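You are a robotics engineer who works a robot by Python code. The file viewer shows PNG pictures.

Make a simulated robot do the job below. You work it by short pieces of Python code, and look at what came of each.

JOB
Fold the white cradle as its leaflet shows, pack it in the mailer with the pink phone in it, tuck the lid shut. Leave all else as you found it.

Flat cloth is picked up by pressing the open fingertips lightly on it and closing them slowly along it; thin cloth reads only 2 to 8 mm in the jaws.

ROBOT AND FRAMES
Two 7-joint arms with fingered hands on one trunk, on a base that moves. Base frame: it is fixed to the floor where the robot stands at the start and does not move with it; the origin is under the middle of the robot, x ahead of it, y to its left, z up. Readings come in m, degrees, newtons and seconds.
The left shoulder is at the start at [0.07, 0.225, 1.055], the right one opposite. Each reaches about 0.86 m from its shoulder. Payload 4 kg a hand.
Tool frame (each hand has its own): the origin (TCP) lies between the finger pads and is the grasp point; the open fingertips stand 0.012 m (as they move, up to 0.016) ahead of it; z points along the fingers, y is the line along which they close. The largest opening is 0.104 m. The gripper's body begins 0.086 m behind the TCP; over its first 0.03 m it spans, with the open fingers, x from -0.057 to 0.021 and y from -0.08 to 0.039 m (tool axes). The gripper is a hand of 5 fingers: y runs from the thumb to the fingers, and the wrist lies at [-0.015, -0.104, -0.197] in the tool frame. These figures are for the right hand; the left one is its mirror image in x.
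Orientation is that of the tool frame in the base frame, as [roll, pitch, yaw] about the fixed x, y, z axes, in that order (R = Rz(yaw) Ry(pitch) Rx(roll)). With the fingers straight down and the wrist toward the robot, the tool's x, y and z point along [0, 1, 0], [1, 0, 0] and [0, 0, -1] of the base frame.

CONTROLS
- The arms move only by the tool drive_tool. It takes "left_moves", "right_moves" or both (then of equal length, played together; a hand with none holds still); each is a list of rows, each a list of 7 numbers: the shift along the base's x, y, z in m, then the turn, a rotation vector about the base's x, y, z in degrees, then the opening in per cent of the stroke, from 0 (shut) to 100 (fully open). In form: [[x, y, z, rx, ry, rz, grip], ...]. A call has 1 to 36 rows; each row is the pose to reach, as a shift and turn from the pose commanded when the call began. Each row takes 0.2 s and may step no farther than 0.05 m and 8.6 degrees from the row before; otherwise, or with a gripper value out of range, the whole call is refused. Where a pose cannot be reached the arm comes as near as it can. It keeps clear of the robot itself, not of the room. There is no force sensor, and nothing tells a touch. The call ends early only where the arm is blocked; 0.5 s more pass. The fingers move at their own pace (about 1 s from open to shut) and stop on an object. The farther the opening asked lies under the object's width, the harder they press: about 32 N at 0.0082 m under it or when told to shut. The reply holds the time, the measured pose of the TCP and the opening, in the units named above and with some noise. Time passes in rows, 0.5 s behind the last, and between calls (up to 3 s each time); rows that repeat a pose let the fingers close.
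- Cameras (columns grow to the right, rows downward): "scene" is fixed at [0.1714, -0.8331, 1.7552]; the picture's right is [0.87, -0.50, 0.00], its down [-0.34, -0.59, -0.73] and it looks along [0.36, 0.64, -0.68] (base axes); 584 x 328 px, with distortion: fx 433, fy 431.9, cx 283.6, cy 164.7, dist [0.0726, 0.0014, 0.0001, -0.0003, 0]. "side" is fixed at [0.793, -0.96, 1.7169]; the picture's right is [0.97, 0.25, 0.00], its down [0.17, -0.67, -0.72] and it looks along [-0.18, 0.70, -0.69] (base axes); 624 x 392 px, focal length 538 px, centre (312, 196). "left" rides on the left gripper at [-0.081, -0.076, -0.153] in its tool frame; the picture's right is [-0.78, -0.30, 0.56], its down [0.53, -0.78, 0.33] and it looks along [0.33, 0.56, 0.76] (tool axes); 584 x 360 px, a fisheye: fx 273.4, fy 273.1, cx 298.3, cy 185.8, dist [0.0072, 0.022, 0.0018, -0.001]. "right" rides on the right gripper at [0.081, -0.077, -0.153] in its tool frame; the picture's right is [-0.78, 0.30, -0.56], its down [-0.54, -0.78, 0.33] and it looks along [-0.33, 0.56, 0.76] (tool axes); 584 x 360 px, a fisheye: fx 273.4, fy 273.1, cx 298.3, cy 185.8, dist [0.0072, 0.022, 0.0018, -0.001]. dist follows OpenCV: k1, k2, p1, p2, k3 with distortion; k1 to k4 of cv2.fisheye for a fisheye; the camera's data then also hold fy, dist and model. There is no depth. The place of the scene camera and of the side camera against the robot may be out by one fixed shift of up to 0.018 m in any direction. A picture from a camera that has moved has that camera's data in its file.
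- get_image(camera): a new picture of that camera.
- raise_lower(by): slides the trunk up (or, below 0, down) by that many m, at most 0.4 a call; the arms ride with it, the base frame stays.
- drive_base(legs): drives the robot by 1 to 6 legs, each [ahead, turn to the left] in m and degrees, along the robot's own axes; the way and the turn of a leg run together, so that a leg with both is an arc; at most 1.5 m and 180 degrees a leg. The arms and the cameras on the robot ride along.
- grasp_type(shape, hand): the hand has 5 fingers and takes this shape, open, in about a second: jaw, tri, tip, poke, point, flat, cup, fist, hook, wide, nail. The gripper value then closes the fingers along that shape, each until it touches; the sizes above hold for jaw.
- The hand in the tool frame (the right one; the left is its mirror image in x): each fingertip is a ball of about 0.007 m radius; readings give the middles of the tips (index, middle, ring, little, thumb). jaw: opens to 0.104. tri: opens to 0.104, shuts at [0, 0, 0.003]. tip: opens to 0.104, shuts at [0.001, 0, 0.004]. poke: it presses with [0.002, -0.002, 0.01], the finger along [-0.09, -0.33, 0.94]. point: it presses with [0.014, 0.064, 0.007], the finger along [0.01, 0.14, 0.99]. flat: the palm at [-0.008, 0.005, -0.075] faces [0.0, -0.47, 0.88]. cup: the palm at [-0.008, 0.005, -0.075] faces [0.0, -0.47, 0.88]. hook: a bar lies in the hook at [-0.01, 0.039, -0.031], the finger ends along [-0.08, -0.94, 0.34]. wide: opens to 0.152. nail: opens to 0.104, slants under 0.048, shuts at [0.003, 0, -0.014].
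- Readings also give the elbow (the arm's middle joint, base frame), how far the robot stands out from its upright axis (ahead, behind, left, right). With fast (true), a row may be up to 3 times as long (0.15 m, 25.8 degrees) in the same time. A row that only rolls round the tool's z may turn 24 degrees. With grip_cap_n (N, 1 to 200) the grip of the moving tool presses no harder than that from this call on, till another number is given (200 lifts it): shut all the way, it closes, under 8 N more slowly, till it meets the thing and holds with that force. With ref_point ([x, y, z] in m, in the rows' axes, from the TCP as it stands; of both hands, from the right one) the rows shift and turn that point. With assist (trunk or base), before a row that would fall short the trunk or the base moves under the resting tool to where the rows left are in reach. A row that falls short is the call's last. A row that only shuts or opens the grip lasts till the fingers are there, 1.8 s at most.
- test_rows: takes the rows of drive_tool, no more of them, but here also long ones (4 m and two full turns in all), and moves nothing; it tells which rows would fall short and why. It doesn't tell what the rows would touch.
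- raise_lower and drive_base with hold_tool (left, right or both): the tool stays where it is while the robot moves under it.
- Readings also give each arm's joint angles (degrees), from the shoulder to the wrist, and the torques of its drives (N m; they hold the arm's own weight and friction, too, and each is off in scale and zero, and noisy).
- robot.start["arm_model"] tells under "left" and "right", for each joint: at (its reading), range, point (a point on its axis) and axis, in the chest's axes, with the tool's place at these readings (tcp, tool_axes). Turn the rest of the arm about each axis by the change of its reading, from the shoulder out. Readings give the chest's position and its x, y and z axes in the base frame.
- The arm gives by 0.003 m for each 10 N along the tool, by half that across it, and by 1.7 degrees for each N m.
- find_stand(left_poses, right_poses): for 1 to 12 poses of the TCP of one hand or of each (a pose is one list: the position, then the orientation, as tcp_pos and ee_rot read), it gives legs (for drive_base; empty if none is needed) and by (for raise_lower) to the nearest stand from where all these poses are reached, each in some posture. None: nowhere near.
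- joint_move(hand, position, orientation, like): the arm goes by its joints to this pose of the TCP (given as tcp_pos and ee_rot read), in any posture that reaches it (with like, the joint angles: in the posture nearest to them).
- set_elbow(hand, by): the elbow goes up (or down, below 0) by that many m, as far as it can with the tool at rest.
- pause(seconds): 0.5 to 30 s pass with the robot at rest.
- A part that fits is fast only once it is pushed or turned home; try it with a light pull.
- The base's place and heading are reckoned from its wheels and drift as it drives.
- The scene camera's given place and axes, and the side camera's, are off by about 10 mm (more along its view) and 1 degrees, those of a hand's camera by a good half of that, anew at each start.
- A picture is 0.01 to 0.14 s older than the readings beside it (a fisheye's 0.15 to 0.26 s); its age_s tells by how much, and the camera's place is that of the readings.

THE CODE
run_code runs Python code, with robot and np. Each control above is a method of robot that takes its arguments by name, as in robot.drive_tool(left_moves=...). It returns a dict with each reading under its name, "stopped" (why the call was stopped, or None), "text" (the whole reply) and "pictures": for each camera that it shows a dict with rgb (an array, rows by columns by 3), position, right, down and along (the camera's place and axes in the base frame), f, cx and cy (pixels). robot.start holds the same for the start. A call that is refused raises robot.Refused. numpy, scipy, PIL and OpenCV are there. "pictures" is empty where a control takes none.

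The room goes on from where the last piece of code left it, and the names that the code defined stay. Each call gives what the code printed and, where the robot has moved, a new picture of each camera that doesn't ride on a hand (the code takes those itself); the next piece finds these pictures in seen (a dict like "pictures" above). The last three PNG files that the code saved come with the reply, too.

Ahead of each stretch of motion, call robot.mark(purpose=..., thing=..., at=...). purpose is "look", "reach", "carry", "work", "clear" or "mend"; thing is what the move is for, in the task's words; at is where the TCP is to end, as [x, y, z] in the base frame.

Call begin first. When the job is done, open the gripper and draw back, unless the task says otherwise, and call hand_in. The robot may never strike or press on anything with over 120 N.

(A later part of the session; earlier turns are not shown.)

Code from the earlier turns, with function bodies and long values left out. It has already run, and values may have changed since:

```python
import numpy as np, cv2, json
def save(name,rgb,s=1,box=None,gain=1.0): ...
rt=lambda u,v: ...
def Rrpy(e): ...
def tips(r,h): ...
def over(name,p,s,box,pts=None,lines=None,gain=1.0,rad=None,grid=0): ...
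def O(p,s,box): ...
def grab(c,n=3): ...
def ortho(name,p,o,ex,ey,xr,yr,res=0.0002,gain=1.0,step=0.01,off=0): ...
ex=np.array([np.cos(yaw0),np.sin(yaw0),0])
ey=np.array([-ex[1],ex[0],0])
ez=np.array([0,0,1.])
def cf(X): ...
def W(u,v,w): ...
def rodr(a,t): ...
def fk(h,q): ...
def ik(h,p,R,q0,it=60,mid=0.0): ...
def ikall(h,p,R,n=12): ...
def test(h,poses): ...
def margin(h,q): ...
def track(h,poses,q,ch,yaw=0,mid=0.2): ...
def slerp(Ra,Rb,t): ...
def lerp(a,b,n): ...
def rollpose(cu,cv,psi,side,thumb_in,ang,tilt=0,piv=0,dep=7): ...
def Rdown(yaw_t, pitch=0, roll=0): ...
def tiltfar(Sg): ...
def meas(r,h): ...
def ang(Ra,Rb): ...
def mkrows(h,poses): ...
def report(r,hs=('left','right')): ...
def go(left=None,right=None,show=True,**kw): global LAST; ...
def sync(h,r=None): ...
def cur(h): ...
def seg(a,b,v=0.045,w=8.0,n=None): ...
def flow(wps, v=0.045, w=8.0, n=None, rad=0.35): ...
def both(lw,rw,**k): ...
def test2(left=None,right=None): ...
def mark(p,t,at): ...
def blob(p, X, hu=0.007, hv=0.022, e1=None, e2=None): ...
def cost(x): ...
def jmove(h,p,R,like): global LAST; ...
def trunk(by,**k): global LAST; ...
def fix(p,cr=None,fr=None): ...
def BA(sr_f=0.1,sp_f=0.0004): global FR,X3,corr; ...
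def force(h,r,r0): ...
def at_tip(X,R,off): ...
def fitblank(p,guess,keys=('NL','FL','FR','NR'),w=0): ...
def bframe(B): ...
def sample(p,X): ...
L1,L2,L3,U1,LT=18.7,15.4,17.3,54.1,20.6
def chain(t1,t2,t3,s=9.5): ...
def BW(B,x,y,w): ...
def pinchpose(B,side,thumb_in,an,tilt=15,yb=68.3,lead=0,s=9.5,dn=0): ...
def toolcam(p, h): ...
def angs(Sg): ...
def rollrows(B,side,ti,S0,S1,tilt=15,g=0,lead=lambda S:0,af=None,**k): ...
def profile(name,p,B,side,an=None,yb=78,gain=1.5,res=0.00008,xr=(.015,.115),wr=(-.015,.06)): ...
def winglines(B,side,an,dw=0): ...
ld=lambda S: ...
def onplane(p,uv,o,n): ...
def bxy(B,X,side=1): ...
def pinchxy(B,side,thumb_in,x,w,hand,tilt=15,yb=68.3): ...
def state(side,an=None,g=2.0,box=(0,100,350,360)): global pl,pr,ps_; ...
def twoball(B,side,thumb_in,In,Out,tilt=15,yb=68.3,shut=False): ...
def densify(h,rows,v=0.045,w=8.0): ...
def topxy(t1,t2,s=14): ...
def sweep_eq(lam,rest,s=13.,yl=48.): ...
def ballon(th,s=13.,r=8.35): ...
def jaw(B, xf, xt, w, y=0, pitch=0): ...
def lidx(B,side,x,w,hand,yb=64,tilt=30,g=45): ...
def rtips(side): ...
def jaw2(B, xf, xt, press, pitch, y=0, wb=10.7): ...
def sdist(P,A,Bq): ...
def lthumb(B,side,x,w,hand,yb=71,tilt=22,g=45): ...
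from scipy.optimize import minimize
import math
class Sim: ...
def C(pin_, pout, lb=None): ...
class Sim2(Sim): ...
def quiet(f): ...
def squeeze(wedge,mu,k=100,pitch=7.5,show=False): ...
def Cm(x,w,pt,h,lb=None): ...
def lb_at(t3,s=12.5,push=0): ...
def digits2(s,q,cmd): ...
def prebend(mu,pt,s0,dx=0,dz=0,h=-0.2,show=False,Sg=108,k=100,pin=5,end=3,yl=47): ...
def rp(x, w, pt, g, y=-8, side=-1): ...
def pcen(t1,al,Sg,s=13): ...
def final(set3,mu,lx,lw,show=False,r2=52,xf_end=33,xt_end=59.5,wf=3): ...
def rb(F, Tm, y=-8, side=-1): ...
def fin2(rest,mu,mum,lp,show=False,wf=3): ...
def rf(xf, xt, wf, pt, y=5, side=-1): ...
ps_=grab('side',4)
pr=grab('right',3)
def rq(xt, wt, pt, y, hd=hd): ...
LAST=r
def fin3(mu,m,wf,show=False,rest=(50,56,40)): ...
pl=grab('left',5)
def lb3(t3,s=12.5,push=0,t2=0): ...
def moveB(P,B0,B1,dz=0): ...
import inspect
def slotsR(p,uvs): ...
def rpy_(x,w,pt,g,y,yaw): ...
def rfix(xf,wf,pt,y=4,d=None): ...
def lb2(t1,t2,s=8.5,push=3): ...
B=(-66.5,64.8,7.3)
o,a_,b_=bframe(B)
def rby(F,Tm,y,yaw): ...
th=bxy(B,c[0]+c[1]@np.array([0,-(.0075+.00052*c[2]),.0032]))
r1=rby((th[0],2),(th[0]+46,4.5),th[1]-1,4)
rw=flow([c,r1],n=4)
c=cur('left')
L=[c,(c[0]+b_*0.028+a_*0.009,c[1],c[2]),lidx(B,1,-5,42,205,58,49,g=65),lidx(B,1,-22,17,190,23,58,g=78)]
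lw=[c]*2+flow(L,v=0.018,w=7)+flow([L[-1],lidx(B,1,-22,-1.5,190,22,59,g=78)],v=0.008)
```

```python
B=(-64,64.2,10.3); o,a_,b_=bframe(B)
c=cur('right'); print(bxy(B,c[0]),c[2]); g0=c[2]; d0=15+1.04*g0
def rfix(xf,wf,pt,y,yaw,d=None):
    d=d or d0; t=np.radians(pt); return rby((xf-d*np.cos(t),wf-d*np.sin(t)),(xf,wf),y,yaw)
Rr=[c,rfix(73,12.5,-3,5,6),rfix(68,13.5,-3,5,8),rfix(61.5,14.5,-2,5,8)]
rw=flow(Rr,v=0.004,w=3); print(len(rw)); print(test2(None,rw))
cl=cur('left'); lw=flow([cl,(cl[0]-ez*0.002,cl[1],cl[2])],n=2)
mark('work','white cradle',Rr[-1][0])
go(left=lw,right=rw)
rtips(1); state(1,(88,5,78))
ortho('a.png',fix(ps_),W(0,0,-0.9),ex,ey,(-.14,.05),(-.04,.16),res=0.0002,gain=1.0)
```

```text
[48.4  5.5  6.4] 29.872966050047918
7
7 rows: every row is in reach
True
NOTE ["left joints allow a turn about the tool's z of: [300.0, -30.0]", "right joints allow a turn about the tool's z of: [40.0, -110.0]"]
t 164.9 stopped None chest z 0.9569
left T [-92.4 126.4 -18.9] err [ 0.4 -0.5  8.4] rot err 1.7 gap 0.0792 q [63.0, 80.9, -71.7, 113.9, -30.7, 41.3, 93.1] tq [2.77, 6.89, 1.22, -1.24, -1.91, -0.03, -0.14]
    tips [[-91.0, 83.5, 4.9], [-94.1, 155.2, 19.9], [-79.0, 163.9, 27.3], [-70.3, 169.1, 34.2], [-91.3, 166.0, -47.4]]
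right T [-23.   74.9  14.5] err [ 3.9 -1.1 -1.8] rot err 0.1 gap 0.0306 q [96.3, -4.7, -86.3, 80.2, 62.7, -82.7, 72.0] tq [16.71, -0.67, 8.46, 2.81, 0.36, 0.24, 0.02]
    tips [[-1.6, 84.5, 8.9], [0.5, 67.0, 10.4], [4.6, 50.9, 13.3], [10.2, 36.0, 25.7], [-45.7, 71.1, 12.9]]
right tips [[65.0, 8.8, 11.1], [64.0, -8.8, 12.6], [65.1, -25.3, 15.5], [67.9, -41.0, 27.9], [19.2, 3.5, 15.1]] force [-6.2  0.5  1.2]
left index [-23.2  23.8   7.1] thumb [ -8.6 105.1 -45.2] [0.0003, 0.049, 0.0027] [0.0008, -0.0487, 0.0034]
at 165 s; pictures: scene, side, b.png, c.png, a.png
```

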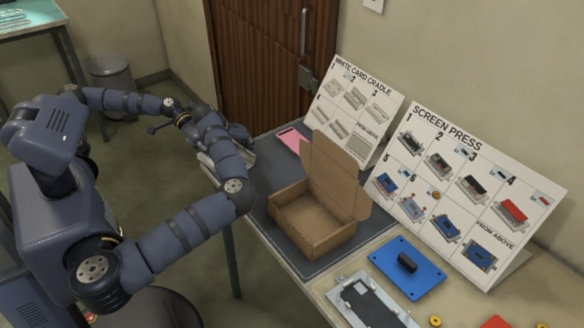

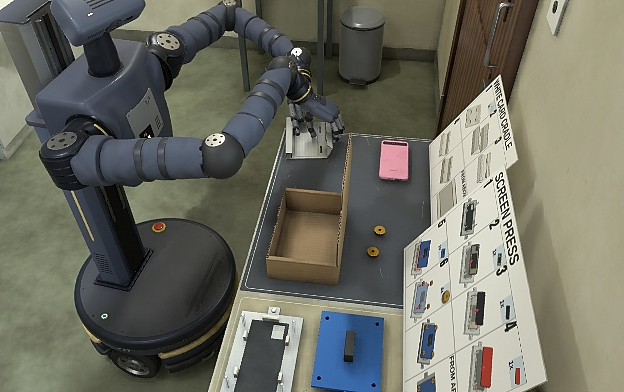

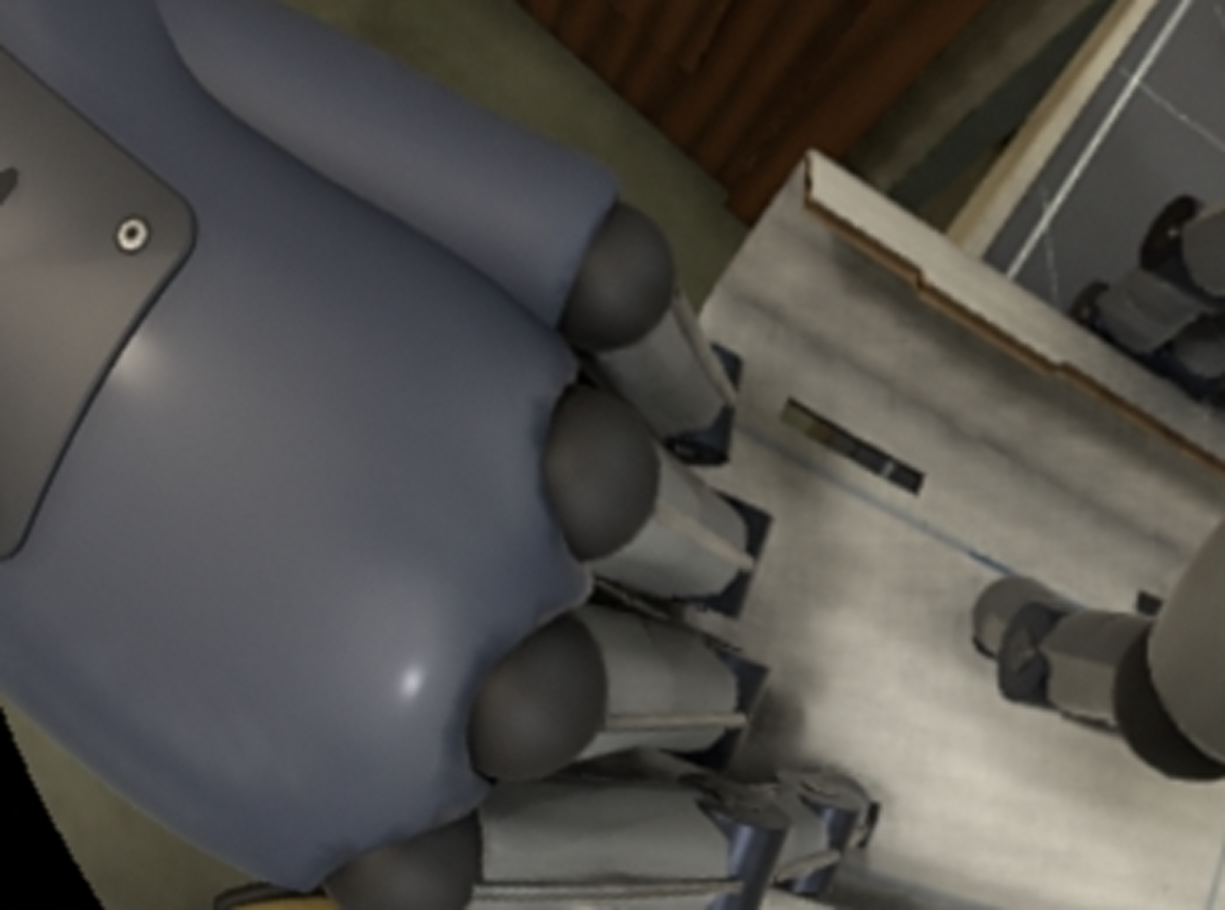

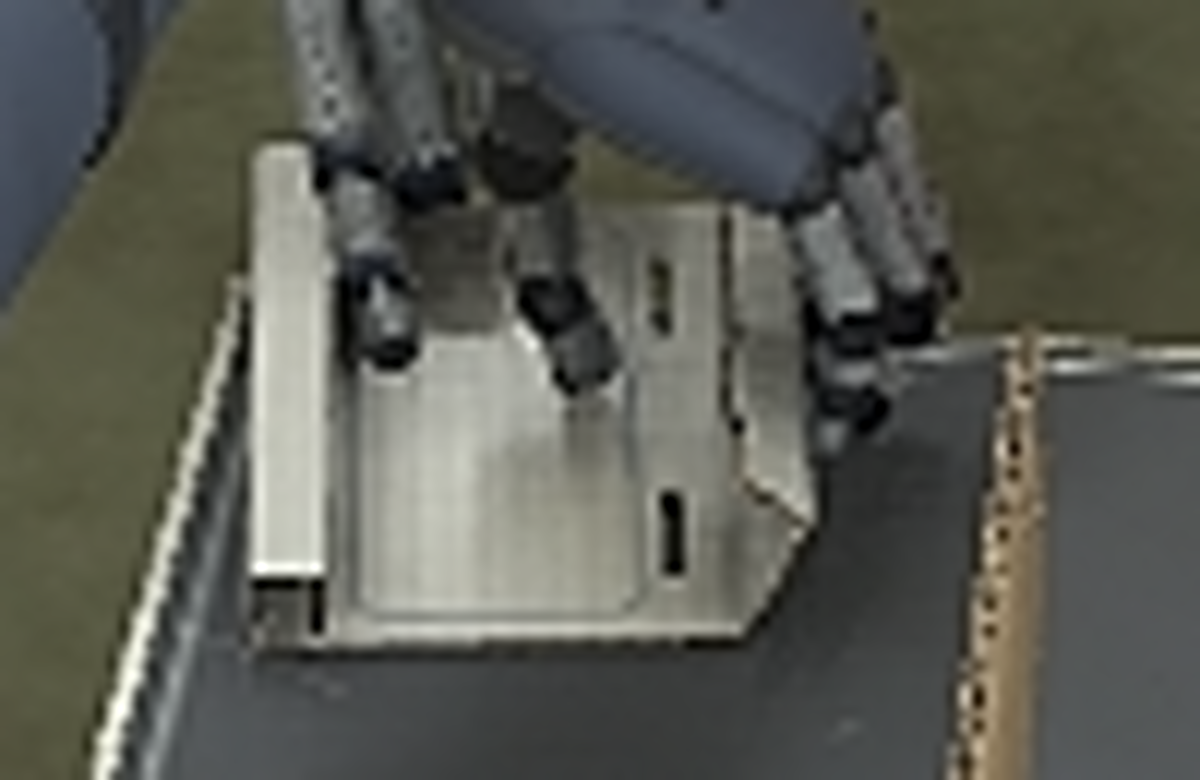

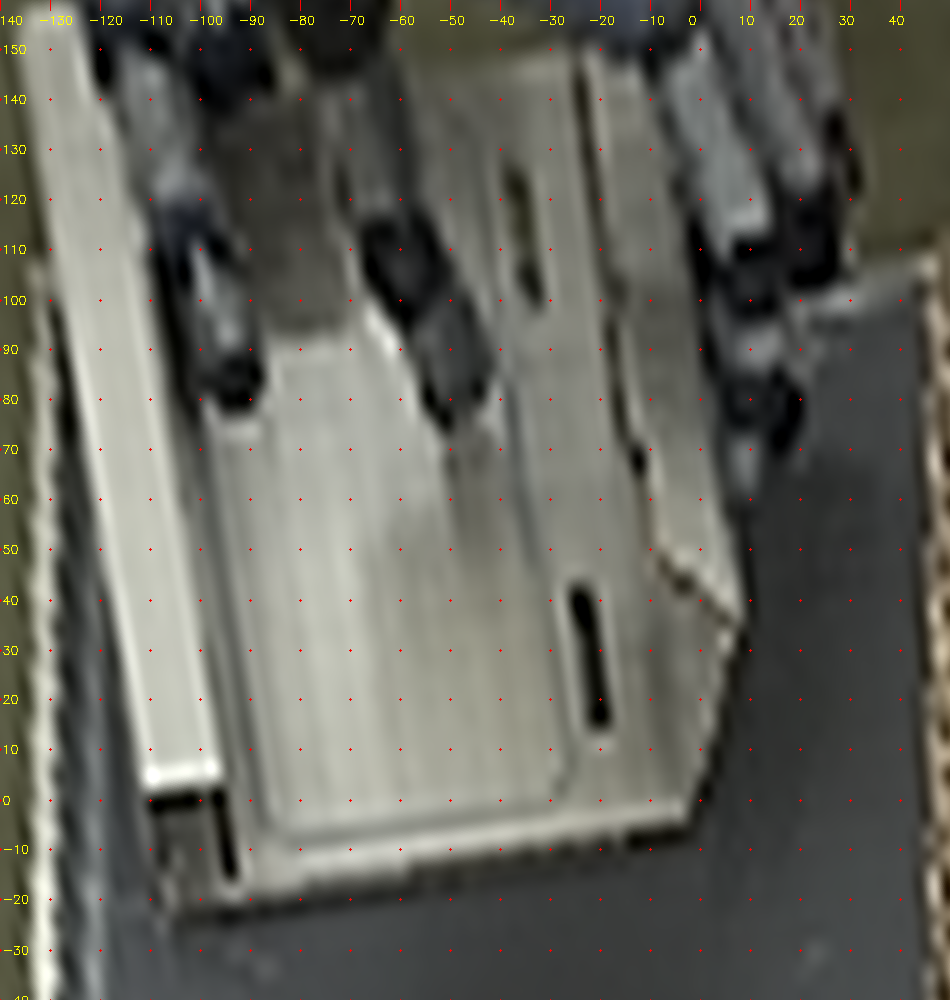

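```python
B=(-64.8,62.7,8.4); o,a_,b_=bframe(B)
c=cur('right'); print(bxy(B,c[0]+c[1]@np.array([0,d0/2000,.0032])))
Rr=[c,rfix(56.5,17,0,5,8.4),rfix(55,13,4,5,8.4),rfix(54,7,5,5,8.4)]
rw=flow(Rr,v=0.003,w=2); print(len(rw)); print(test2(None,rw))
mark('work','white cradle',Rr[-1][0])
go(right=rw)
rtips(1); state(1,(88,5,78))
ortho('a.png',fix(ps_),W(0,0,-0.9),ex,ey,(-.14,.05),(-.04,.16),res=0.0002,gain=1.0)
```

```text
[62.3  7.5 14.5]
8
8 rows: every row is in reach
True
NOTE ["right joints allow a turn about the tool's z of: [50.0, -130.0]"]
t 167.0 stopped None chest z 0.958
right T [-31.   70.9  15.5] err [ 4.1 -1.2  9.5] rot err 0.4 gap 0.0311 q [96.2, -2.1, -88.2, 88.6, 55.4, -81.8, 78.7] tq [9.64, -2.46, 3.05, 3.92, 2.14, -0.12, -0.21]
    tips [[-9.1, 80.8, 12.6], [-7.1, 63.3, 13.9], [-4.4, 47.1, 16.5], [-2.3, 34.0, 29.5], [-52.1, 67.6, 10.2]]
right tips [[57.7, 9.7, 14.8], [57.2, -7.9, 16.1], [57.5, -24.3, 18.7], [57.7, -37.5, 31.7], [13.3, 3.0, 12.4]] force [ -7.8   0.4 -13.4]
left index [-24.2  22.8   6.1] thumb [-12.1 103.8 -44.6] [-0.0001, 0.0476, 0.0039] [0.0008, -0.0487, 0.0034]
at 167 s; pictures: scene, side, b.png, c.png, a.png
```

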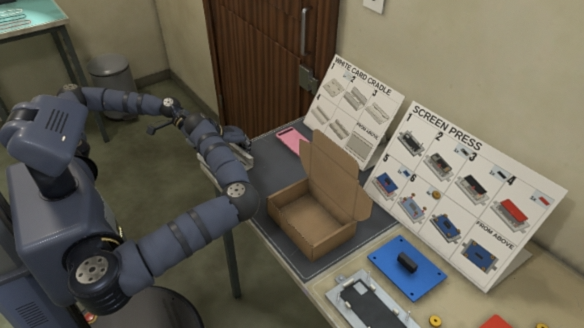

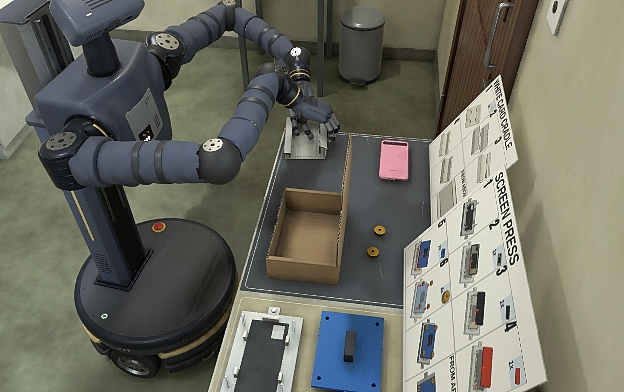

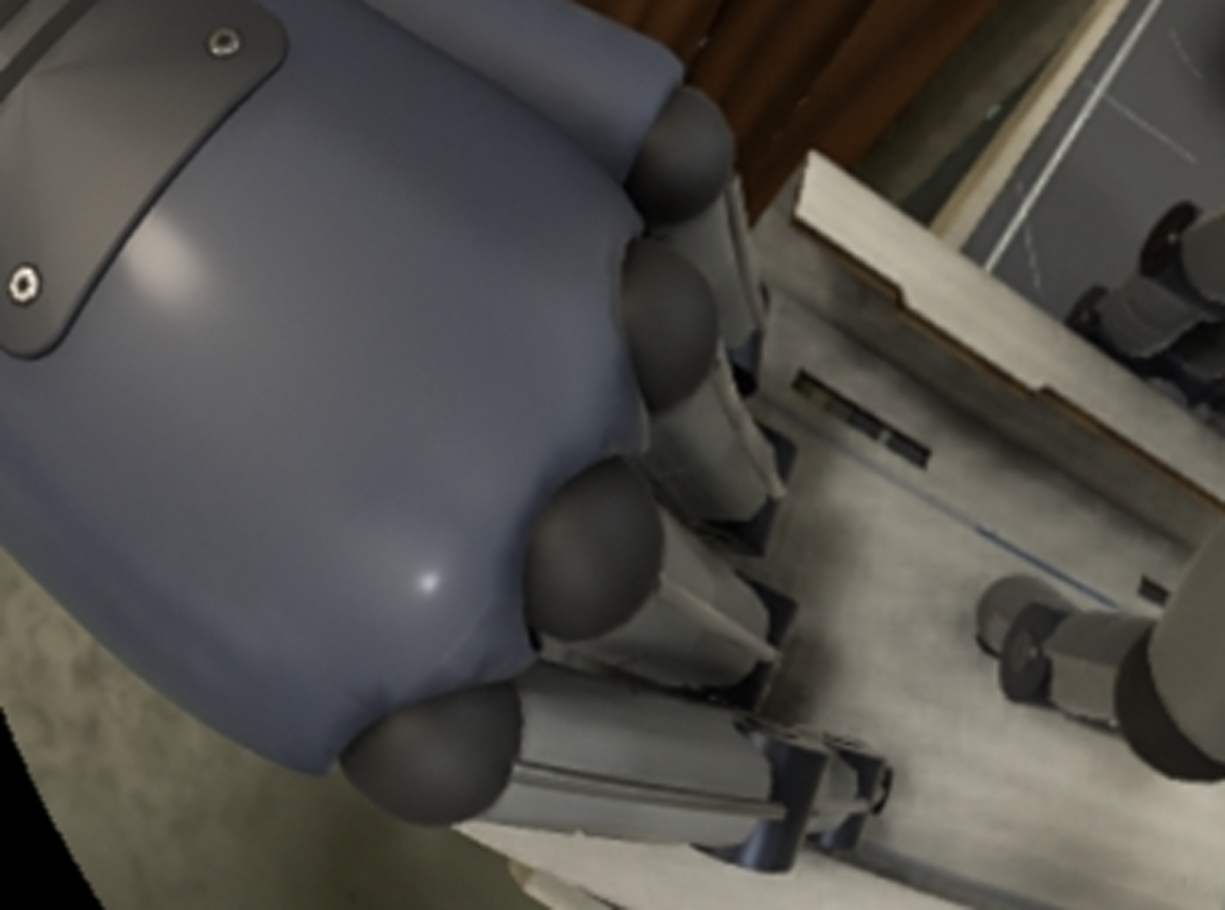

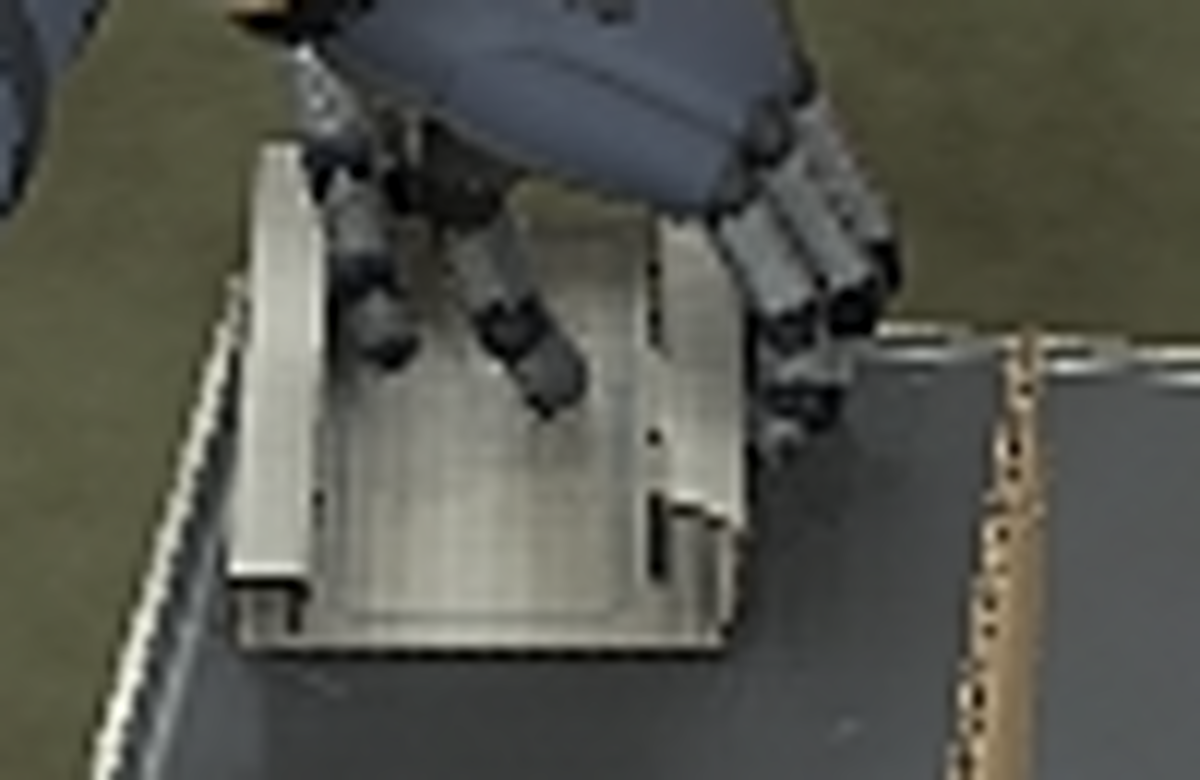

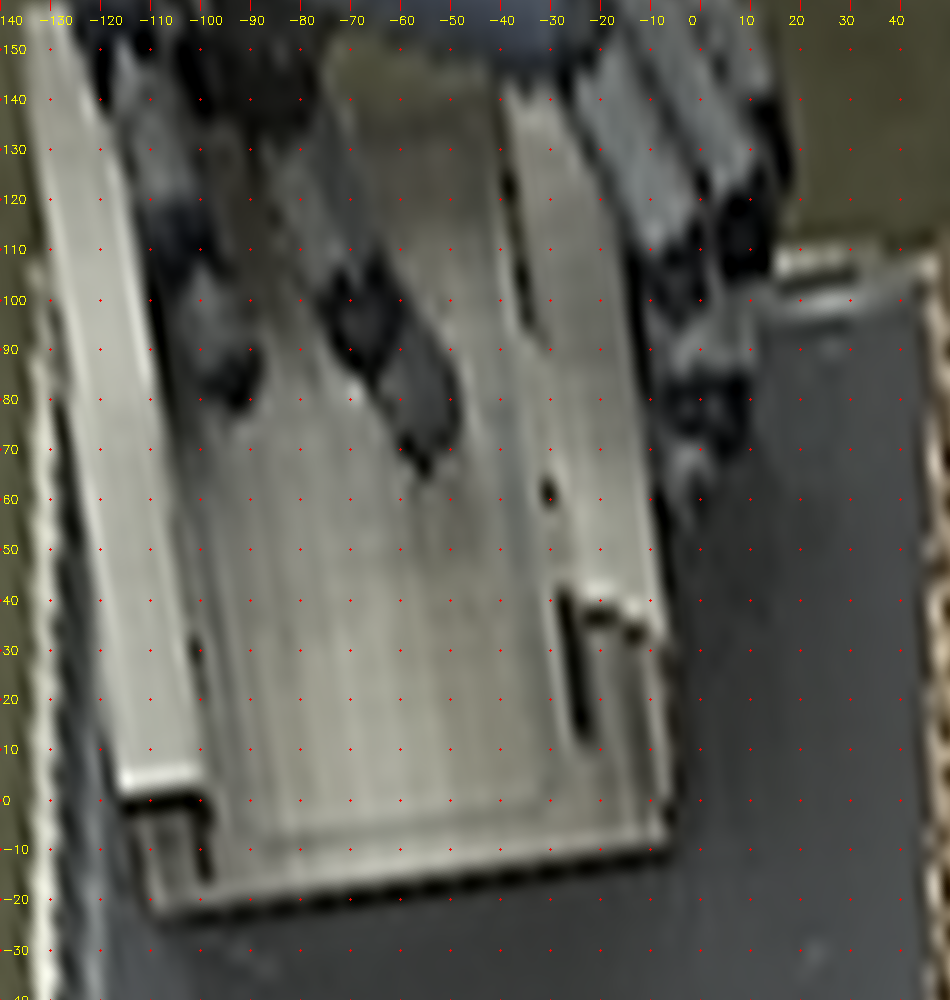

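```python
B=(-66.9,62,6.8); o,a_,b_=bframe(B)
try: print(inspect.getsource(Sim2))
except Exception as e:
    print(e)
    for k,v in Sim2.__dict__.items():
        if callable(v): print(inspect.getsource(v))
print(Sim2.__mro__)
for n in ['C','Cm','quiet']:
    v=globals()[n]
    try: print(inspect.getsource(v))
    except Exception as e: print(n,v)
over('a.png',fix(pr),4,(100,100,400,360),lines=winglines(B,1,(86,5,76),0),gain=1.2)
```

```text
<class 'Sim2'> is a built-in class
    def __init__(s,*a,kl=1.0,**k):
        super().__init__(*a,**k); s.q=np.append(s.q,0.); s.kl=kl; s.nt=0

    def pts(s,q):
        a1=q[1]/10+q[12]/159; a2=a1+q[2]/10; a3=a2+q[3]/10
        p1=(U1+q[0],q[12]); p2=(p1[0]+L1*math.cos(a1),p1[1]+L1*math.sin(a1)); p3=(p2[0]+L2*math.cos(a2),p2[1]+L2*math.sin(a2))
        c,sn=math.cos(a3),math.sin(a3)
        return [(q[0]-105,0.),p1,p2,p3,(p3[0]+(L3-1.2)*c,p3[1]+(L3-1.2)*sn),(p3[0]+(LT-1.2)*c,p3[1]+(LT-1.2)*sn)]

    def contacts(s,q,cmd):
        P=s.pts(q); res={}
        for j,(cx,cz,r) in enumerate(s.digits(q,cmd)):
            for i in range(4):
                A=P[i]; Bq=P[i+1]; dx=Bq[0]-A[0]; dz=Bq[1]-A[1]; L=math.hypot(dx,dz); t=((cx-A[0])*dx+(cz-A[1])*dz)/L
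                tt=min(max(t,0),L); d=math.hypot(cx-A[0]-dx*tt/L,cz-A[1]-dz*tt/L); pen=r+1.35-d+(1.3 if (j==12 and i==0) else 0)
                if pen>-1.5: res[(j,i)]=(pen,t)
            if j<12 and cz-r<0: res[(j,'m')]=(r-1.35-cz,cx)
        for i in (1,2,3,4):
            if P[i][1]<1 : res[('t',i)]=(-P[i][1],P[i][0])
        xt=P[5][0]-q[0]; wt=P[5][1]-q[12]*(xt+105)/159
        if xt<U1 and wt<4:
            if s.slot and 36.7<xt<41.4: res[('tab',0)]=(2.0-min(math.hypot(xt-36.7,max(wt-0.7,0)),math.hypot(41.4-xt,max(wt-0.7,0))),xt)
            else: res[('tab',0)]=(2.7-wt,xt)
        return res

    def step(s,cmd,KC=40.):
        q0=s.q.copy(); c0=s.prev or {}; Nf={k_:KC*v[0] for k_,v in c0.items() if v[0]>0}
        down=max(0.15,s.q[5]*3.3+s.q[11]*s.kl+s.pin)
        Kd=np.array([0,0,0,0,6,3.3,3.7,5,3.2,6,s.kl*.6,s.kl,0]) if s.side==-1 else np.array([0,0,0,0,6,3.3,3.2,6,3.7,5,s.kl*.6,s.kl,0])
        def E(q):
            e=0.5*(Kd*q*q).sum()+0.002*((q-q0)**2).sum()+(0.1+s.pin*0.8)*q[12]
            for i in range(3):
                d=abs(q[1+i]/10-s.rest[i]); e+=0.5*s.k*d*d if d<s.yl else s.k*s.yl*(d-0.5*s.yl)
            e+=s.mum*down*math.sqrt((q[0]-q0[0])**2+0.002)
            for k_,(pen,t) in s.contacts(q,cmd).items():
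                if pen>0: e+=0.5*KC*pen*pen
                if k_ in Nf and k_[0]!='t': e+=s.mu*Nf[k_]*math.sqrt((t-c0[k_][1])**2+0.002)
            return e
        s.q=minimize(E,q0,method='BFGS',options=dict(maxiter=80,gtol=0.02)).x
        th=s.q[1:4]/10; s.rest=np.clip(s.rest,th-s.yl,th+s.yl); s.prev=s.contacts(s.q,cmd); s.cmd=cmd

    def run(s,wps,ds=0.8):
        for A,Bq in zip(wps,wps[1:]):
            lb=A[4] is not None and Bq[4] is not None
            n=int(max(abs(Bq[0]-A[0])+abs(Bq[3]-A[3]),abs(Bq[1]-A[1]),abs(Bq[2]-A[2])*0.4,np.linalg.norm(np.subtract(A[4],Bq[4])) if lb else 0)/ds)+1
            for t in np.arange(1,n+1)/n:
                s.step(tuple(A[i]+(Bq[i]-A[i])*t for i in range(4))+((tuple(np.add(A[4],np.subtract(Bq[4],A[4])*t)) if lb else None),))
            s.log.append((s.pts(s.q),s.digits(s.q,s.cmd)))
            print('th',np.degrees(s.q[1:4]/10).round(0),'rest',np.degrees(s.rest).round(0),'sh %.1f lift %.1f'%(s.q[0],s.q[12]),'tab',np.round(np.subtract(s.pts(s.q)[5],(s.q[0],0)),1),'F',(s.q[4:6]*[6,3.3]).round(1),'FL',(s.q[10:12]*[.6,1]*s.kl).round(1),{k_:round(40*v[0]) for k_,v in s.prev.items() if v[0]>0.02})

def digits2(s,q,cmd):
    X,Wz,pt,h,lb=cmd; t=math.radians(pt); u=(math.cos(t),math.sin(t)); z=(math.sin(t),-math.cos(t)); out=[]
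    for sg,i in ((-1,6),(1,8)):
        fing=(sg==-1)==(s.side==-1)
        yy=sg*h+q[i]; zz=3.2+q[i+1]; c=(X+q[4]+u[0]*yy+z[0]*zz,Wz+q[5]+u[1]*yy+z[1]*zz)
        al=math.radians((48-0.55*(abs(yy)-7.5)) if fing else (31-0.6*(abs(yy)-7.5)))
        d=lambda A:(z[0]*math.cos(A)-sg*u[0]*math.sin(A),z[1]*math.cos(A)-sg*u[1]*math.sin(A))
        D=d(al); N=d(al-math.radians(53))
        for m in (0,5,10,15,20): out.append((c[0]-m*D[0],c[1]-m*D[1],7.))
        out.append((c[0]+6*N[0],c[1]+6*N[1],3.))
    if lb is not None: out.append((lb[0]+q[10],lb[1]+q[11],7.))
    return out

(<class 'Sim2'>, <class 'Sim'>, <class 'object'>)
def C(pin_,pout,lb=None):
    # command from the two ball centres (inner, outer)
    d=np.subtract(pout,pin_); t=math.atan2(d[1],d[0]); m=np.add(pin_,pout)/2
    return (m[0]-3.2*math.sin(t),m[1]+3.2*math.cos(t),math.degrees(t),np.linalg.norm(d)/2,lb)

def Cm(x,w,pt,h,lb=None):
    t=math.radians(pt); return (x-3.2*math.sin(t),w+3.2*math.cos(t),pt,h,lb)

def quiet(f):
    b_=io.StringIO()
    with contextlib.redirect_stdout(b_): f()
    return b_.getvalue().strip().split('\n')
at 167 s; pictures: a.png
```

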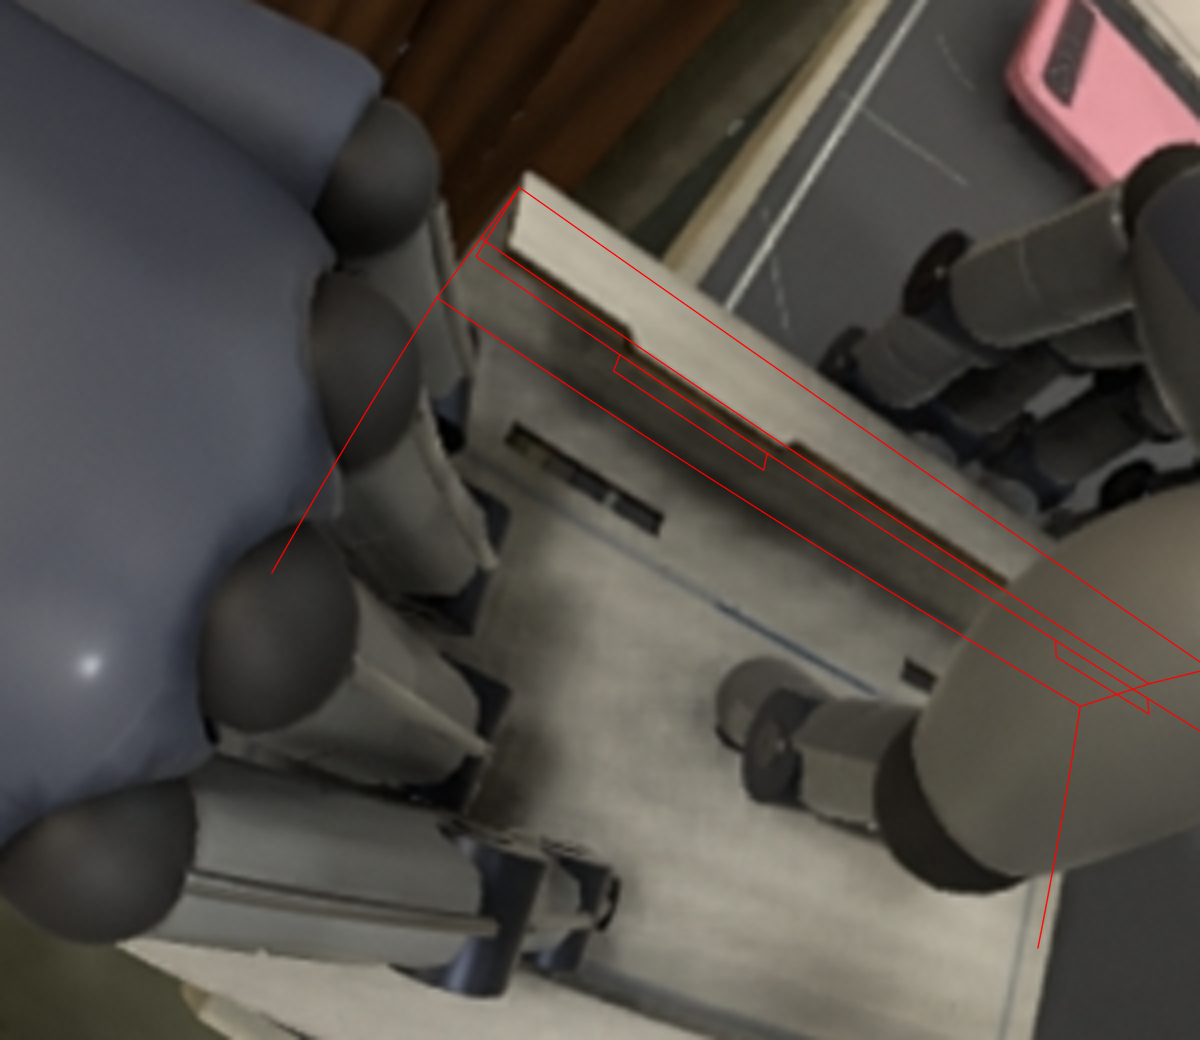

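```python
class S3:
    def __init__(s,mu=0.8,th=(82,4,76),rest=(36,4,76),kx=0.9,kz=1.4,xf=None,k=100.,yl=47,thumb=15.4):
        s.q=np.array([*np.radians(th)*10,0,0.]); s.rest=np.radians(np.array(rest,float)); s.mu=mu; s.k=k; s.yl=math.radians(yl); s.kx=kx; s.kz=kz; s.prev={}; s.hand=0
        t=math.radians(th[0]); s.wf=15.; s.xf=U1+(8.35+s.wf*math.cos(t))/math.sin(t)-1.7; s.thumb=thumb
    def pts(s,q):
        a=np.cumsum(q[:3])/10; p1=np.array([U1,0.]); d=np.stack([np.cos(a),np.sin(a)],1); p2=p1+L1*d[0]; p3=p2+L2*d[1]
        return [p1,p2,p3,p3+(LT-1.2)*d[2]],a
    def con(s,q,c):
        P,a=s.pts(q); res={}
        def segd(C_,i):
            A=P[i];D=P[i+1]-A;L=math.hypot(*D);t=((C_[0]-A[0])*D[0]+(C_[1]-A[1])*D[1])/L;tt=min(max(t,0),L)
            return math.hypot(C_[0]-A[0]-D[0]*tt/L,C_[1]-A[1]-D[1]*tt/L),t
        C_=(c[0]+q[3],c[1]+q[4]); best=None
        for i in (1,2):
            d,t=segd(C_,i)
            if best is None or d<best[0]-1e-9: best=(d,t,i)
        d,t,i=best; A=P[2]; # unrolled coordinate round the corner
        if (i==1 and t>L2) or (i==2 and t<0):
            an=math.atan2(C_[1]-A[1],C_[0]-A[0]); an=(an-(a[1]-math.pi/2)+math.pi)%(2*math.pi)-math.pi; nrm=a[1]+an; tt=L2
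        else: nrm=a[i]; tt=t+(L2 if i==2 else 0)
        res['L']=(8.35-d,tt+7*nrm)
        d,t=segd((s.xf,s.wf),0); res['F']=(8.35-d,t)
        for j,(cx,cz) in enumerate([(s.thumb,11),(s.thumb-8,25),(s.thumb-14,40)]):
            d,t=segd((cx,cz),2); res['T%d'%j]=(8.35-d,t)
        xt,wt=P[3]
        res['tab']=((2.0-min(math.hypot(xt-36.7,max(wt-0.7,0)),math.hypot(41.4-xt,max(wt-0.7,0)))) if 36.7<xt<41.4 else 2.7-wt,xt)
        return res
    def step(s,c,hand):
        q0=s.q.copy(); c0=s.prev; K={'L':30,'F':3.5,'tab':30,'T0':3,'T1':3,'T2':3}; dh=math.radians(hand-s.hand)*7
        N={k:K[k]*max(v[0],0) for k,v in c0.items()}
        def E(q):
            e=0.5*s.kx*q[3]**2+0.5*s.kz*q[4]**2+0.002*((q-q0)**2).sum()
            for i in range(3):
                d=abs(q[i]/10-s.rest[i]); e+=0.5*s.k*d*d if d<s.yl else s.k*s.yl*(d-0.5*s.yl)
            for k,(p,t) in s.con(q,c).items():
                if p>0: e+=0.5*K[k]*p*p
                if k=='L' and N.get(k,0)>0: e+=s.mu*N[k]*math.sqrt((t-c0[k][1]-dh)**2+0.001)
                if k=='tab' and N.get(k,0)>0: e+=0.6*N[k]*math.sqrt((t-c0[k][1])**2+0.001)
            return e
        s.q=minimize(E,q0,method='BFGS',options=dict(maxiter=80,gtol=0.01)).x
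        th=s.q[:3]/10; s.rest=np.clip(s.rest,th-s.yl,th+s.yl); s.prev=s.con(s.q,c); s.hand=hand; s.c=c
    def run(s,W_,ds=0.4):
        s.hand=W_[0][2]
        for A,Bq in zip(W_,W_[1:]):
            n=int(np.hypot(Bq[0]-A[0],Bq[1]-A[1])/ds)+1
            for t in np.arange(1,n+1)/n:
                v=np.add(A,np.subtract(Bq,A)*t); s.step(v[:2],v[2])
            P,a=s.pts(s.q); ball=np.add(s.c,s.q[3:5]); sc=(ball-P[2])@np.array([math.cos(a[2]),math.sin(a[2])])
            print('  ',Bq,'th',np.degrees(s.q[:3]/10).round(0),'rest',np.degrees(s.rest).round(0),'tab',P[3].round(1),'ball',ball.round(1),'s %.1f'%sc,'FL',(s.q[3:]*[s.kx,s.kz]).round(1),{k:round(v[0],1) for k,v in s.prev.items() if v[0]>0})
for path in ([(47,48,180),(44,38,183),(36,28,190),(32,18,197),(32,11,200)],[(49,48,170),(42,36,180),(33,26,190),(31,17,200),(33,10,205)]):
    print(path)
    for mu in (0.4,0.7,1.0):
        print(' mu',mu); S3(mu).run(path)
```

```text
[(47, 48, 180), (44, 38, 183), (36, 28, 190), (32, 18, 197), (32, 11, 200)]
 mu 0.4
   (44, 38, 183) th [83. 17. 92.] rest [36.  4. 76.] tab [34.9 30. ] ball [43.1 40. ] s 9.4 FL [-0.8  2.8] {'L': 0.1, 'F': 1.5}
   (36, 28, 190) th [ 84.  36. 101.] rest [37.  4. 76.] tab [33.7 19.1] ball [34.5 30.8] s 11.1 FL [-1.4  3.9] {'L': 0.1, 'F': 1.1}
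   (32, 18, 197) th [ 84.  40. 112.] rest [37.  4. 76.] tab [36.6 15.2] ball [29.8 20. ] s 19.2 FL [-1.9  2.8] {'L': 0.1, 'F': 1.1}
   (32, 11, 200) th [83.  4. 76.] rest [37.  4. 76.] tab [38.7 39.6] ball [32. 11.] s 17.4 FL [-0.  0.] {'F': 1.4}
 mu 0.7
   (44, 38, 183) th [83. 16. 93.] rest [36.  4. 76.] tab [35.2 30.1] ball [42.9 40. ] s 10.0 FL [-1.   2.8] {'L': 0.1, 'F': 1.5}
   (36, 28, 190) th [86. 43. 95.] rest [39.  4. 76.] tab [32.  17.2] ball [34.9 31.4] s 7.4 FL [-1.   4.8] {'L': 0.1, 'F': 0.7}
   (32, 18, 197) th [ 85.  46. 108.] rest [39.  4. 76.] tab [35.5 13.5] ball [30.2 20.6] s 16.0 FL [-1.6  3.7] {'L': 0.1, 'F': 0.8}
   (32, 11, 200) th [83.  4. 76.] rest [39.  4. 76.] tab [38.6 39.6] ball [32. 11.] s 17.4 FL [ 0. -0.] {'F': 1.4}
 mu 1.0
   (44, 38, 183) th [82. 15. 93.] rest [36.  4. 76.] tab [35.4 30.2] ball [42.9 40. ] s 10.2 FL [-1.   2.8] {'L': 0.1, 'F': 1.5}
   (36, 28, 190) th [86. 43. 95.] rest [39.  4. 76.] tab [31.9 17.1] ball [34.9 31.5] s 7.3 FL [-1.   4.8] {'L': 0.1, 'F': 0.7}
   (32, 18, 197) th [86. 61. 98.] rest [39. 15. 76.] tab [34.1  9.7] ball [30.4 21. ] s 10.9 FL [-1.4  4.2] {'L': 0.1, 'F': 0.6}
   (32, 11, 200) th [ 85.  63. 105.] rest [39. 16. 76.] tab [36.9  8.2] ball [29.9 13.6] s 16.3 FL [-1.9  3.6] {'L': 0.1, 'F': 0.7}
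[(49, 48, 170), (42, 36, 180), (33, 26, 190), (31, 17, 200), (33, 10, 205)]
 mu 0.4
   (42, 36, 180) th [84. 23. 93.] rest [37.  4. 76.] tab [33.6 27. ] ball [41.2 38.4] s 8.5 FL [-0.7  3.3] {'L': 0.1, 'F': 1.3}
   (33, 26, 190) th [ 85.  35. 102.] rest [38.  4. 76.] tab [33.9 19. ] ball [31.8 28.2] s 14.8 FL [-1.1  3.1] {'L': 0.1, 'F': 1.0}
   (31, 17, 200) th [83.  4. 76.] rest [38.  4. 76.] tab [38.7 39.6] ball [31. 17.] s 20.1 FL [-0. -0.] {'F': 1.4}
   (33, 10, 205) th [83.  4. 76.] rest [38.  4. 76.] tab [38.7 39.6] ball [33. 10.] s 16.1 FL [-0. -0.] {'F': 1.4}
 mu 0.7
   (42, 36, 180) th [83. 22. 93.] rest [36.  4. 76.] tab [33.7 27.1] ball [41.1 38.4] s 8.7 FL [-0.8  3.3] {'L': 0.1, 'F': 1.3}
   (33, 26, 190) th [86. 41. 98.] rest [39.  4. 76.] tab [32.4 17.1] ball [32.3 28.7] s 11.3 FL [-0.6  3.8] {'L': 0.1, 'F': 0.6}
   (31, 17, 200) th [ 85.  46. 108.] rest [39.  4. 76.] tab [35.5 13.7] ball [29.3 19.4] s 17.7 FL [-1.5  3.4] {'L': 0.1, 'F': 0.8}
   (33, 10, 205) th [83.  4. 76.] rest [39.  4. 76.] tab [38.6 39.6] ball [33. 10.] s 16.1 FL [-0. -0.] {'F': 1.4}
 mu 1.0
   (42, 36, 180) th [83. 22. 93.] rest [36.  4. 76.] tab [33.8 27.1] ball [41.1 38.3] s 8.9 FL [-0.8  3.3] {'L': 0.1, 'F': 1.3}
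   (33, 26, 190) th [87. 48. 93.] rest [40.  4. 76.] tab [31.  15.1] ball [32.8 29.3] s 7.7 FL [-0.2  4.6] {'L': 0.1, 'F': 0.2}
   (31, 17, 200) th [ 86.  53. 103.] rest [40.  6. 76.] tab [34.6 11.6] ball [29.6 19.9] s 14.4 FL [-1.2  4.1] {'L': 0.1, 'F': 0.5}
   (33, 10, 205) th [ 85.  67. 105.] rest [40. 20. 76.] tab [37.7  7. ] ball [30.5 12.5] s 15.6 FL [-2.3  3.5] {'L': 0.1, 'F': 0.8}
at 167 s; pictures: none, as the robot has not moved
```

```python
for path in ([(48,48,190),(44,38,190),(39,30,190),(38.5,25,190),(40,21,190)],[(50,48,190),(45,37,190),(41,29,190),(40,24,190),(42,20,190)],[(47,48,200),(43,38,195),(38,30,190),(37,25,185),(39,21,180)]):
    print(path)
    for mu in (0.4,0.7,1.0):
        print(' mu',mu); S3(mu).run(path)
```

```text
[(48, 48, 190), (44, 38, 190), (39, 30, 190), (38.5, 25, 190), (40, 21, 190)]
 mu 0.4
   (44, 38, 190) th [83. 18. 91.] rest [36.  4. 76.] tab [34.5 29.9] ball [43.3 40. ] s 8.8 FL [-0.7  2.9] {'L': 0.1, 'F': 1.4}
   (39, 30, 190) th [84. 37. 98.] rest [37.  4. 76.] tab [33.  19.6] ball [37.3 33.6] s 7.3 FL [-1.5  5. ] {'L': 0.2, 'F': 1.1}
   (38.5, 25, 190) th [ 83.  39. 109.] rest [37.  4. 76.] tab [36.1 16.4] ball [35.4 28.6] s 10.4 FL [-2.8  5. ] {'L': 0.2, 'F': 1.5}
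   (40, 21, 190) th [ 82.  40. 120.] rest [37.  4. 76.] tab [39.5 14.6] ball [35.6 24.4] s 12.6 FL [-4.   4.8] {'L': 0.2, 'F': 1.8}
 mu 0.7
   (44, 38, 190) th [83. 17. 91.] rest [36.  4. 76.] tab [34.7 29.9] ball [43.2 40. ] s 9.1 FL [-0.7  2.8] {'L': 0.1, 'F': 1.4}
   (39, 30, 190) th [84. 40. 95.] rest [37.  4. 76.] tab [32.2 19. ] ball [37.4 33.9] s 6.0 FL [-1.4  5.4] {'L': 0.2, 'F': 1.0}
   (38.5, 25, 190) th [84. 54. 96.] rest [37.  7. 76.] tab [33.2 13.2] ball [35.3 29.8] s 4.7 FL [-2.9  6.8] {'L': 0.2, 'F': 1.2}
   (40, 21, 190) th [81. 71. 94.] rest [37. 24. 76.] tab [35.4  8. ] ball [34.4 25.6] s 3.7 FL [-5.1  6.4] {'L': 0.2, 'F': 1.9}
 mu 1.0
   (44, 38, 190) th [83. 17. 91.] rest [36.  4. 76.] tab [34.8 30. ] ball [43.1 40. ] s 9.3 FL [-0.8  2.8] {'L': 0.1, 'F': 1.4}
   (39, 30, 190) th [84. 40. 95.] rest [37.  4. 76.] tab [32.3 19.1] ball [37.4 33.9] s 6.0 FL [-1.4  5.4] {'L': 0.2, 'F': 1.0}
   (38.5, 25, 190) th [84. 55. 95.] rest [37.  8. 76.] tab [33.1 13. ] ball [35.3 29.8] s 4.5 FL [-2.9  6.8] {'L': 0.2, 'F': 1.2}
   (40, 21, 190) th [81. 73. 92.] rest [37. 26. 76.] tab [35.2  7.5] ball [34.4 25.6] s 3.3 FL [-5.1  6.4] {'L': 0.2, 'F': 1.9}
[(50, 48, 190), (45, 37, 190), (41, 29, 190), (40, 24, 190), (42, 20, 190)]
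 mu 0.4
   (45, 37, 190) th [83. 20. 91.] rest [36.  4. 76.] tab [34.  28.6] ball [44.1 39.7] s 6.8 FL [-0.8  3.8] {'L': 0.1, 'F': 1.4}
   (41, 29, 190) th [83. 41. 98.] rest [36.  4. 76.] tab [33.3 18.3] ball [38.3 33.8] s 5.3 FL [-2.4  6.7] {'L': 0.2, 'F': 1.4}
   (40, 24, 190) th [ 82.  40. 113.] rest [36.  4. 76.] tab [37.5 15.7] ball [36.1 27.9] s 10.2 FL [-3.5  5.5] {'L': 0.2, 'F': 1.7}
   (42, 20, 190) th [ 81.  35. 130.] rest [36.  4. 83.] tab [42.3 14.7] ball [37.3 23.3] s 13.7 FL [-4.2  4.6] {'L': 0.2, 'F': 2.0}
 mu 0.7
   (45, 37, 190) th [83. 20. 92.] rest [36.  4. 76.] tab [34.2 28.6] ball [44.  39.7] s 7.1 FL [-0.9  3.8] {'L': 0.1, 'F': 1.4}
   (41, 29, 190) th [83. 44. 94.] rest [36.  4. 76.] tab [32.4 17.9] ball [38.4 34.1] s 4.1 FL [-2.4  7.2] {'L': 0.2, 'F': 1.3}
   (40, 24, 190) th [82. 65. 90.] rest [36. 18. 76.] tab [33.1 10.7] ball [35.5 29.1] s 2.7 FL [-4.1  7.1] {'L': 0.2, 'F': 1.6}
   (42, 20, 190) th [80. 82. 86.] rest [36. 35. 76.] tab [35.6  5.2] ball [34.7 24.7] s 1.6 FL [-6.5  6.5] {'L': 0.3, 'F': 2.4}
 mu 1.0
   (45, 37, 190) th [83. 20. 92.] rest [36.  4. 76.] tab [34.3 28.7] ball [44.  39.7] s 7.2 FL [-0.9  3.8] {'L': 0.1, 'F': 1.4}
   (41, 29, 190) th [83. 44. 94.] rest [36.  4. 76.] tab [32.4 17.9] ball [38.4 34.1] s 4.1 FL [-2.4  7.2] {'L': 0.2, 'F': 1.3}
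   (40, 24, 190) th [82. 66. 89.] rest [36. 19. 76.] tab [33.  10.5] ball [35.5 29.1] s 2.5 FL [-4.1  7.1] {'L': 0.2, 'F': 1.6}
   (42, 20, 190) th [80. 84. 85.] rest [36. 37. 76.] tab [35.4  4.9] ball [34.8 24.6] s 1.3 FL [-6.5  6.5] {'L': 0.3, 'F': 2.4}
[(47, 48, 200), (43, 38, 195), (38, 30, 190), (37, 25, 185), (39, 21, 180)]
 mu 0.4
   (43, 38, 195) th [83. 18. 90.] rest [36.  4. 76.] tab [34.2 29.7] ball [42.4 39.9] s 9.3 FL [-0.5  2.6] {'L': 0.1, 'F': 1.3}
   (38, 30, 190) th [84. 36. 98.] rest [37.  4. 76.] tab [33. 20.] ball [36.6 33.2] s 8.4 FL [-1.3  4.5] {'L': 0.1, 'F': 1.1}
   (37, 25, 185) th [ 83.  39. 108.] rest [37.  4. 76.] tab [35.5 16.8] ball [34.4 28.1] s 11.5 FL [-2.3  4.4] {'L': 0.2, 'F': 1.3}
   (39, 21, 180) th [ 82.  40. 118.] rest [37.  4. 76.] tab [38.9 14.7] ball [34.9 24.3] s 13.0 FL [-3.7  4.6] {'L': 0.2, 'F': 1.7}
 mu 0.7
   (43, 38, 195) th [83. 18. 91.] rest [36.  4. 76.] tab [34.4 29.8] ball [42.3 39.9] s 9.6 FL [-0.6  2.6] {'L': 0.1, 'F': 1.3}
   (38, 30, 190) th [85. 41. 94.] rest [38.  4. 76.] tab [31.7 18.8] ball [36.9 33.7] s 6.0 FL [-1.   5.1] {'L': 0.2, 'F': 0.8}
   (37, 25, 185) th [85. 56. 93.] rest [38.  9. 76.] tab [32.4 12.7] ball [34.5 29.4] s 4.6 FL [-2.2  6.2] {'L': 0.2, 'F': 0.9}
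   (39, 21, 180) th [82. 73. 91.] rest [38. 26. 76.] tab [34.8  7.4] ball [34.  25.4] s 3.3 FL [-4.5  6.1] {'L': 0.2, 'F': 1.7}
 mu 1.0
   (43, 38, 195) th [83. 18. 91.] rest [36.  4. 76.] tab [34.5 29.8] ball [42.3 39.9] s 9.7 FL [-0.6  2.6] {'L': 0.1, 'F': 1.4}
   (38, 30, 190) th [85. 41. 93.] rest [38.  4. 76.] tab [31.7 18.8] ball [36.9 33.7] s 5.9 FL [-1.   5.1] {'L': 0.2, 'F': 0.8}
   (37, 25, 185) th [85. 59. 91.] rest [38. 12. 76.] tab [32.1 12.1] ball [34.5 29.4] s 3.9 FL [-2.2  6.2] {'L': 0.2, 'F': 0.9}
   (39, 21, 180) th [82. 77. 87.] rest [38. 30. 76.] tab [34.3  6.3] ball [34.  25.4] s 2.2 FL [-4.5  6.1] {'L': 0.2, 'F': 1.7}
at 167 s; pictures: none, as the robot has not moved
```

```python
c=cur('left')
L=[c,lidx(B,1,-20,22,190,40,57,g=75),lidx(B,1,5,46,190,58,52,g=65),lidx(B,1,35,56,190,52,49,g=55),lidx(B,1,49,50,190,44,48,g=52)]
lw=flow(L,v=0.016,w=6); print(len(lw)); print(test2(lw,None))
rc=cur('right'); cam=rc[0]+ez*.009+rc[1]@np.array([.081,-.077,-.153]); print('right cam',bxy(B,cam))
for (p,R,g) in lw:
    pts=[p+R@np.array(v) for v in [(-.021,.039,-.086),(-.021,.039,-.116),(0,.039,-.1),(-.021,0,-.14)]]
    print(bxy(B,p+R@np.array([0,(.0075+.00052*g),.003])),bxy(B,p+R@np.array([0,-(.0075+.00052*g),.003])),'dip',bxy(B,p+R@np.array([.017,.008,-.033])),'little dip',bxy(B,p+R@np.array([.045,.012,-.045])),'cam dist %.0f'%(1000*min(np.linalg.norm(x-cam) for x in pts)))
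```

```text
9
9 rows: every row is in reach
True
right cam [-59.5  84.8 162.9]
[-21.1  28.7   3.3] [-13.  110.  -45.8] dip [-6.5 81.4 16.1] little dip [19.  84.4 33.1] cam dist 69
[-20.2  36.6  16.3] [-11.6 115.6 -33.3] dip [-5.2 88.7 28.6] little dip [20.2 91.9 45.5] cam dist 60
[-14.5  44.2  27.6] [ -5.7 119.2 -22.5] dip [ 0.7 95.3 39.3] little dip [26.2 98.7 56.1] cam dist 56
[-4.6 51.4 37.2] [  4.3 121.3 -13. ] dip [ 10.7 101.1  48.3] little dip [ 36.2 104.9  65.1] cam dist 58
[ 6.1 56.3 45.5] [ 14.9 121.3  -4.3] dip [ 21.4 104.6  56.4] little dip [ 46.9 108.8  73. ] cam dist 62
[18.4 55.5 50.8] [ 27.  115.8   2.1] dip [ 33.7 102.3  61.8] little dip [ 59.3 106.8  78.3] cam dist 67
[31.3 52.9 54.9] [ 39.6 108.6   7.8] dip [46.6 98.1 66.4] little dip [ 72.1 102.9  82.8] cam dist 73
[43.2 47.5 52.7] [ 51.3 100.1   6.7] dip [58.4 91.7 64.4] little dip [84.  96.7 80.7] cam dist 80
[49.  44.2 50.2] [57.  95.5  4.7] dip [64.1 88.  62. ] little dip [89.7 93.1 78.3] cam dist 84
at 167 s; pictures: scene, side
```

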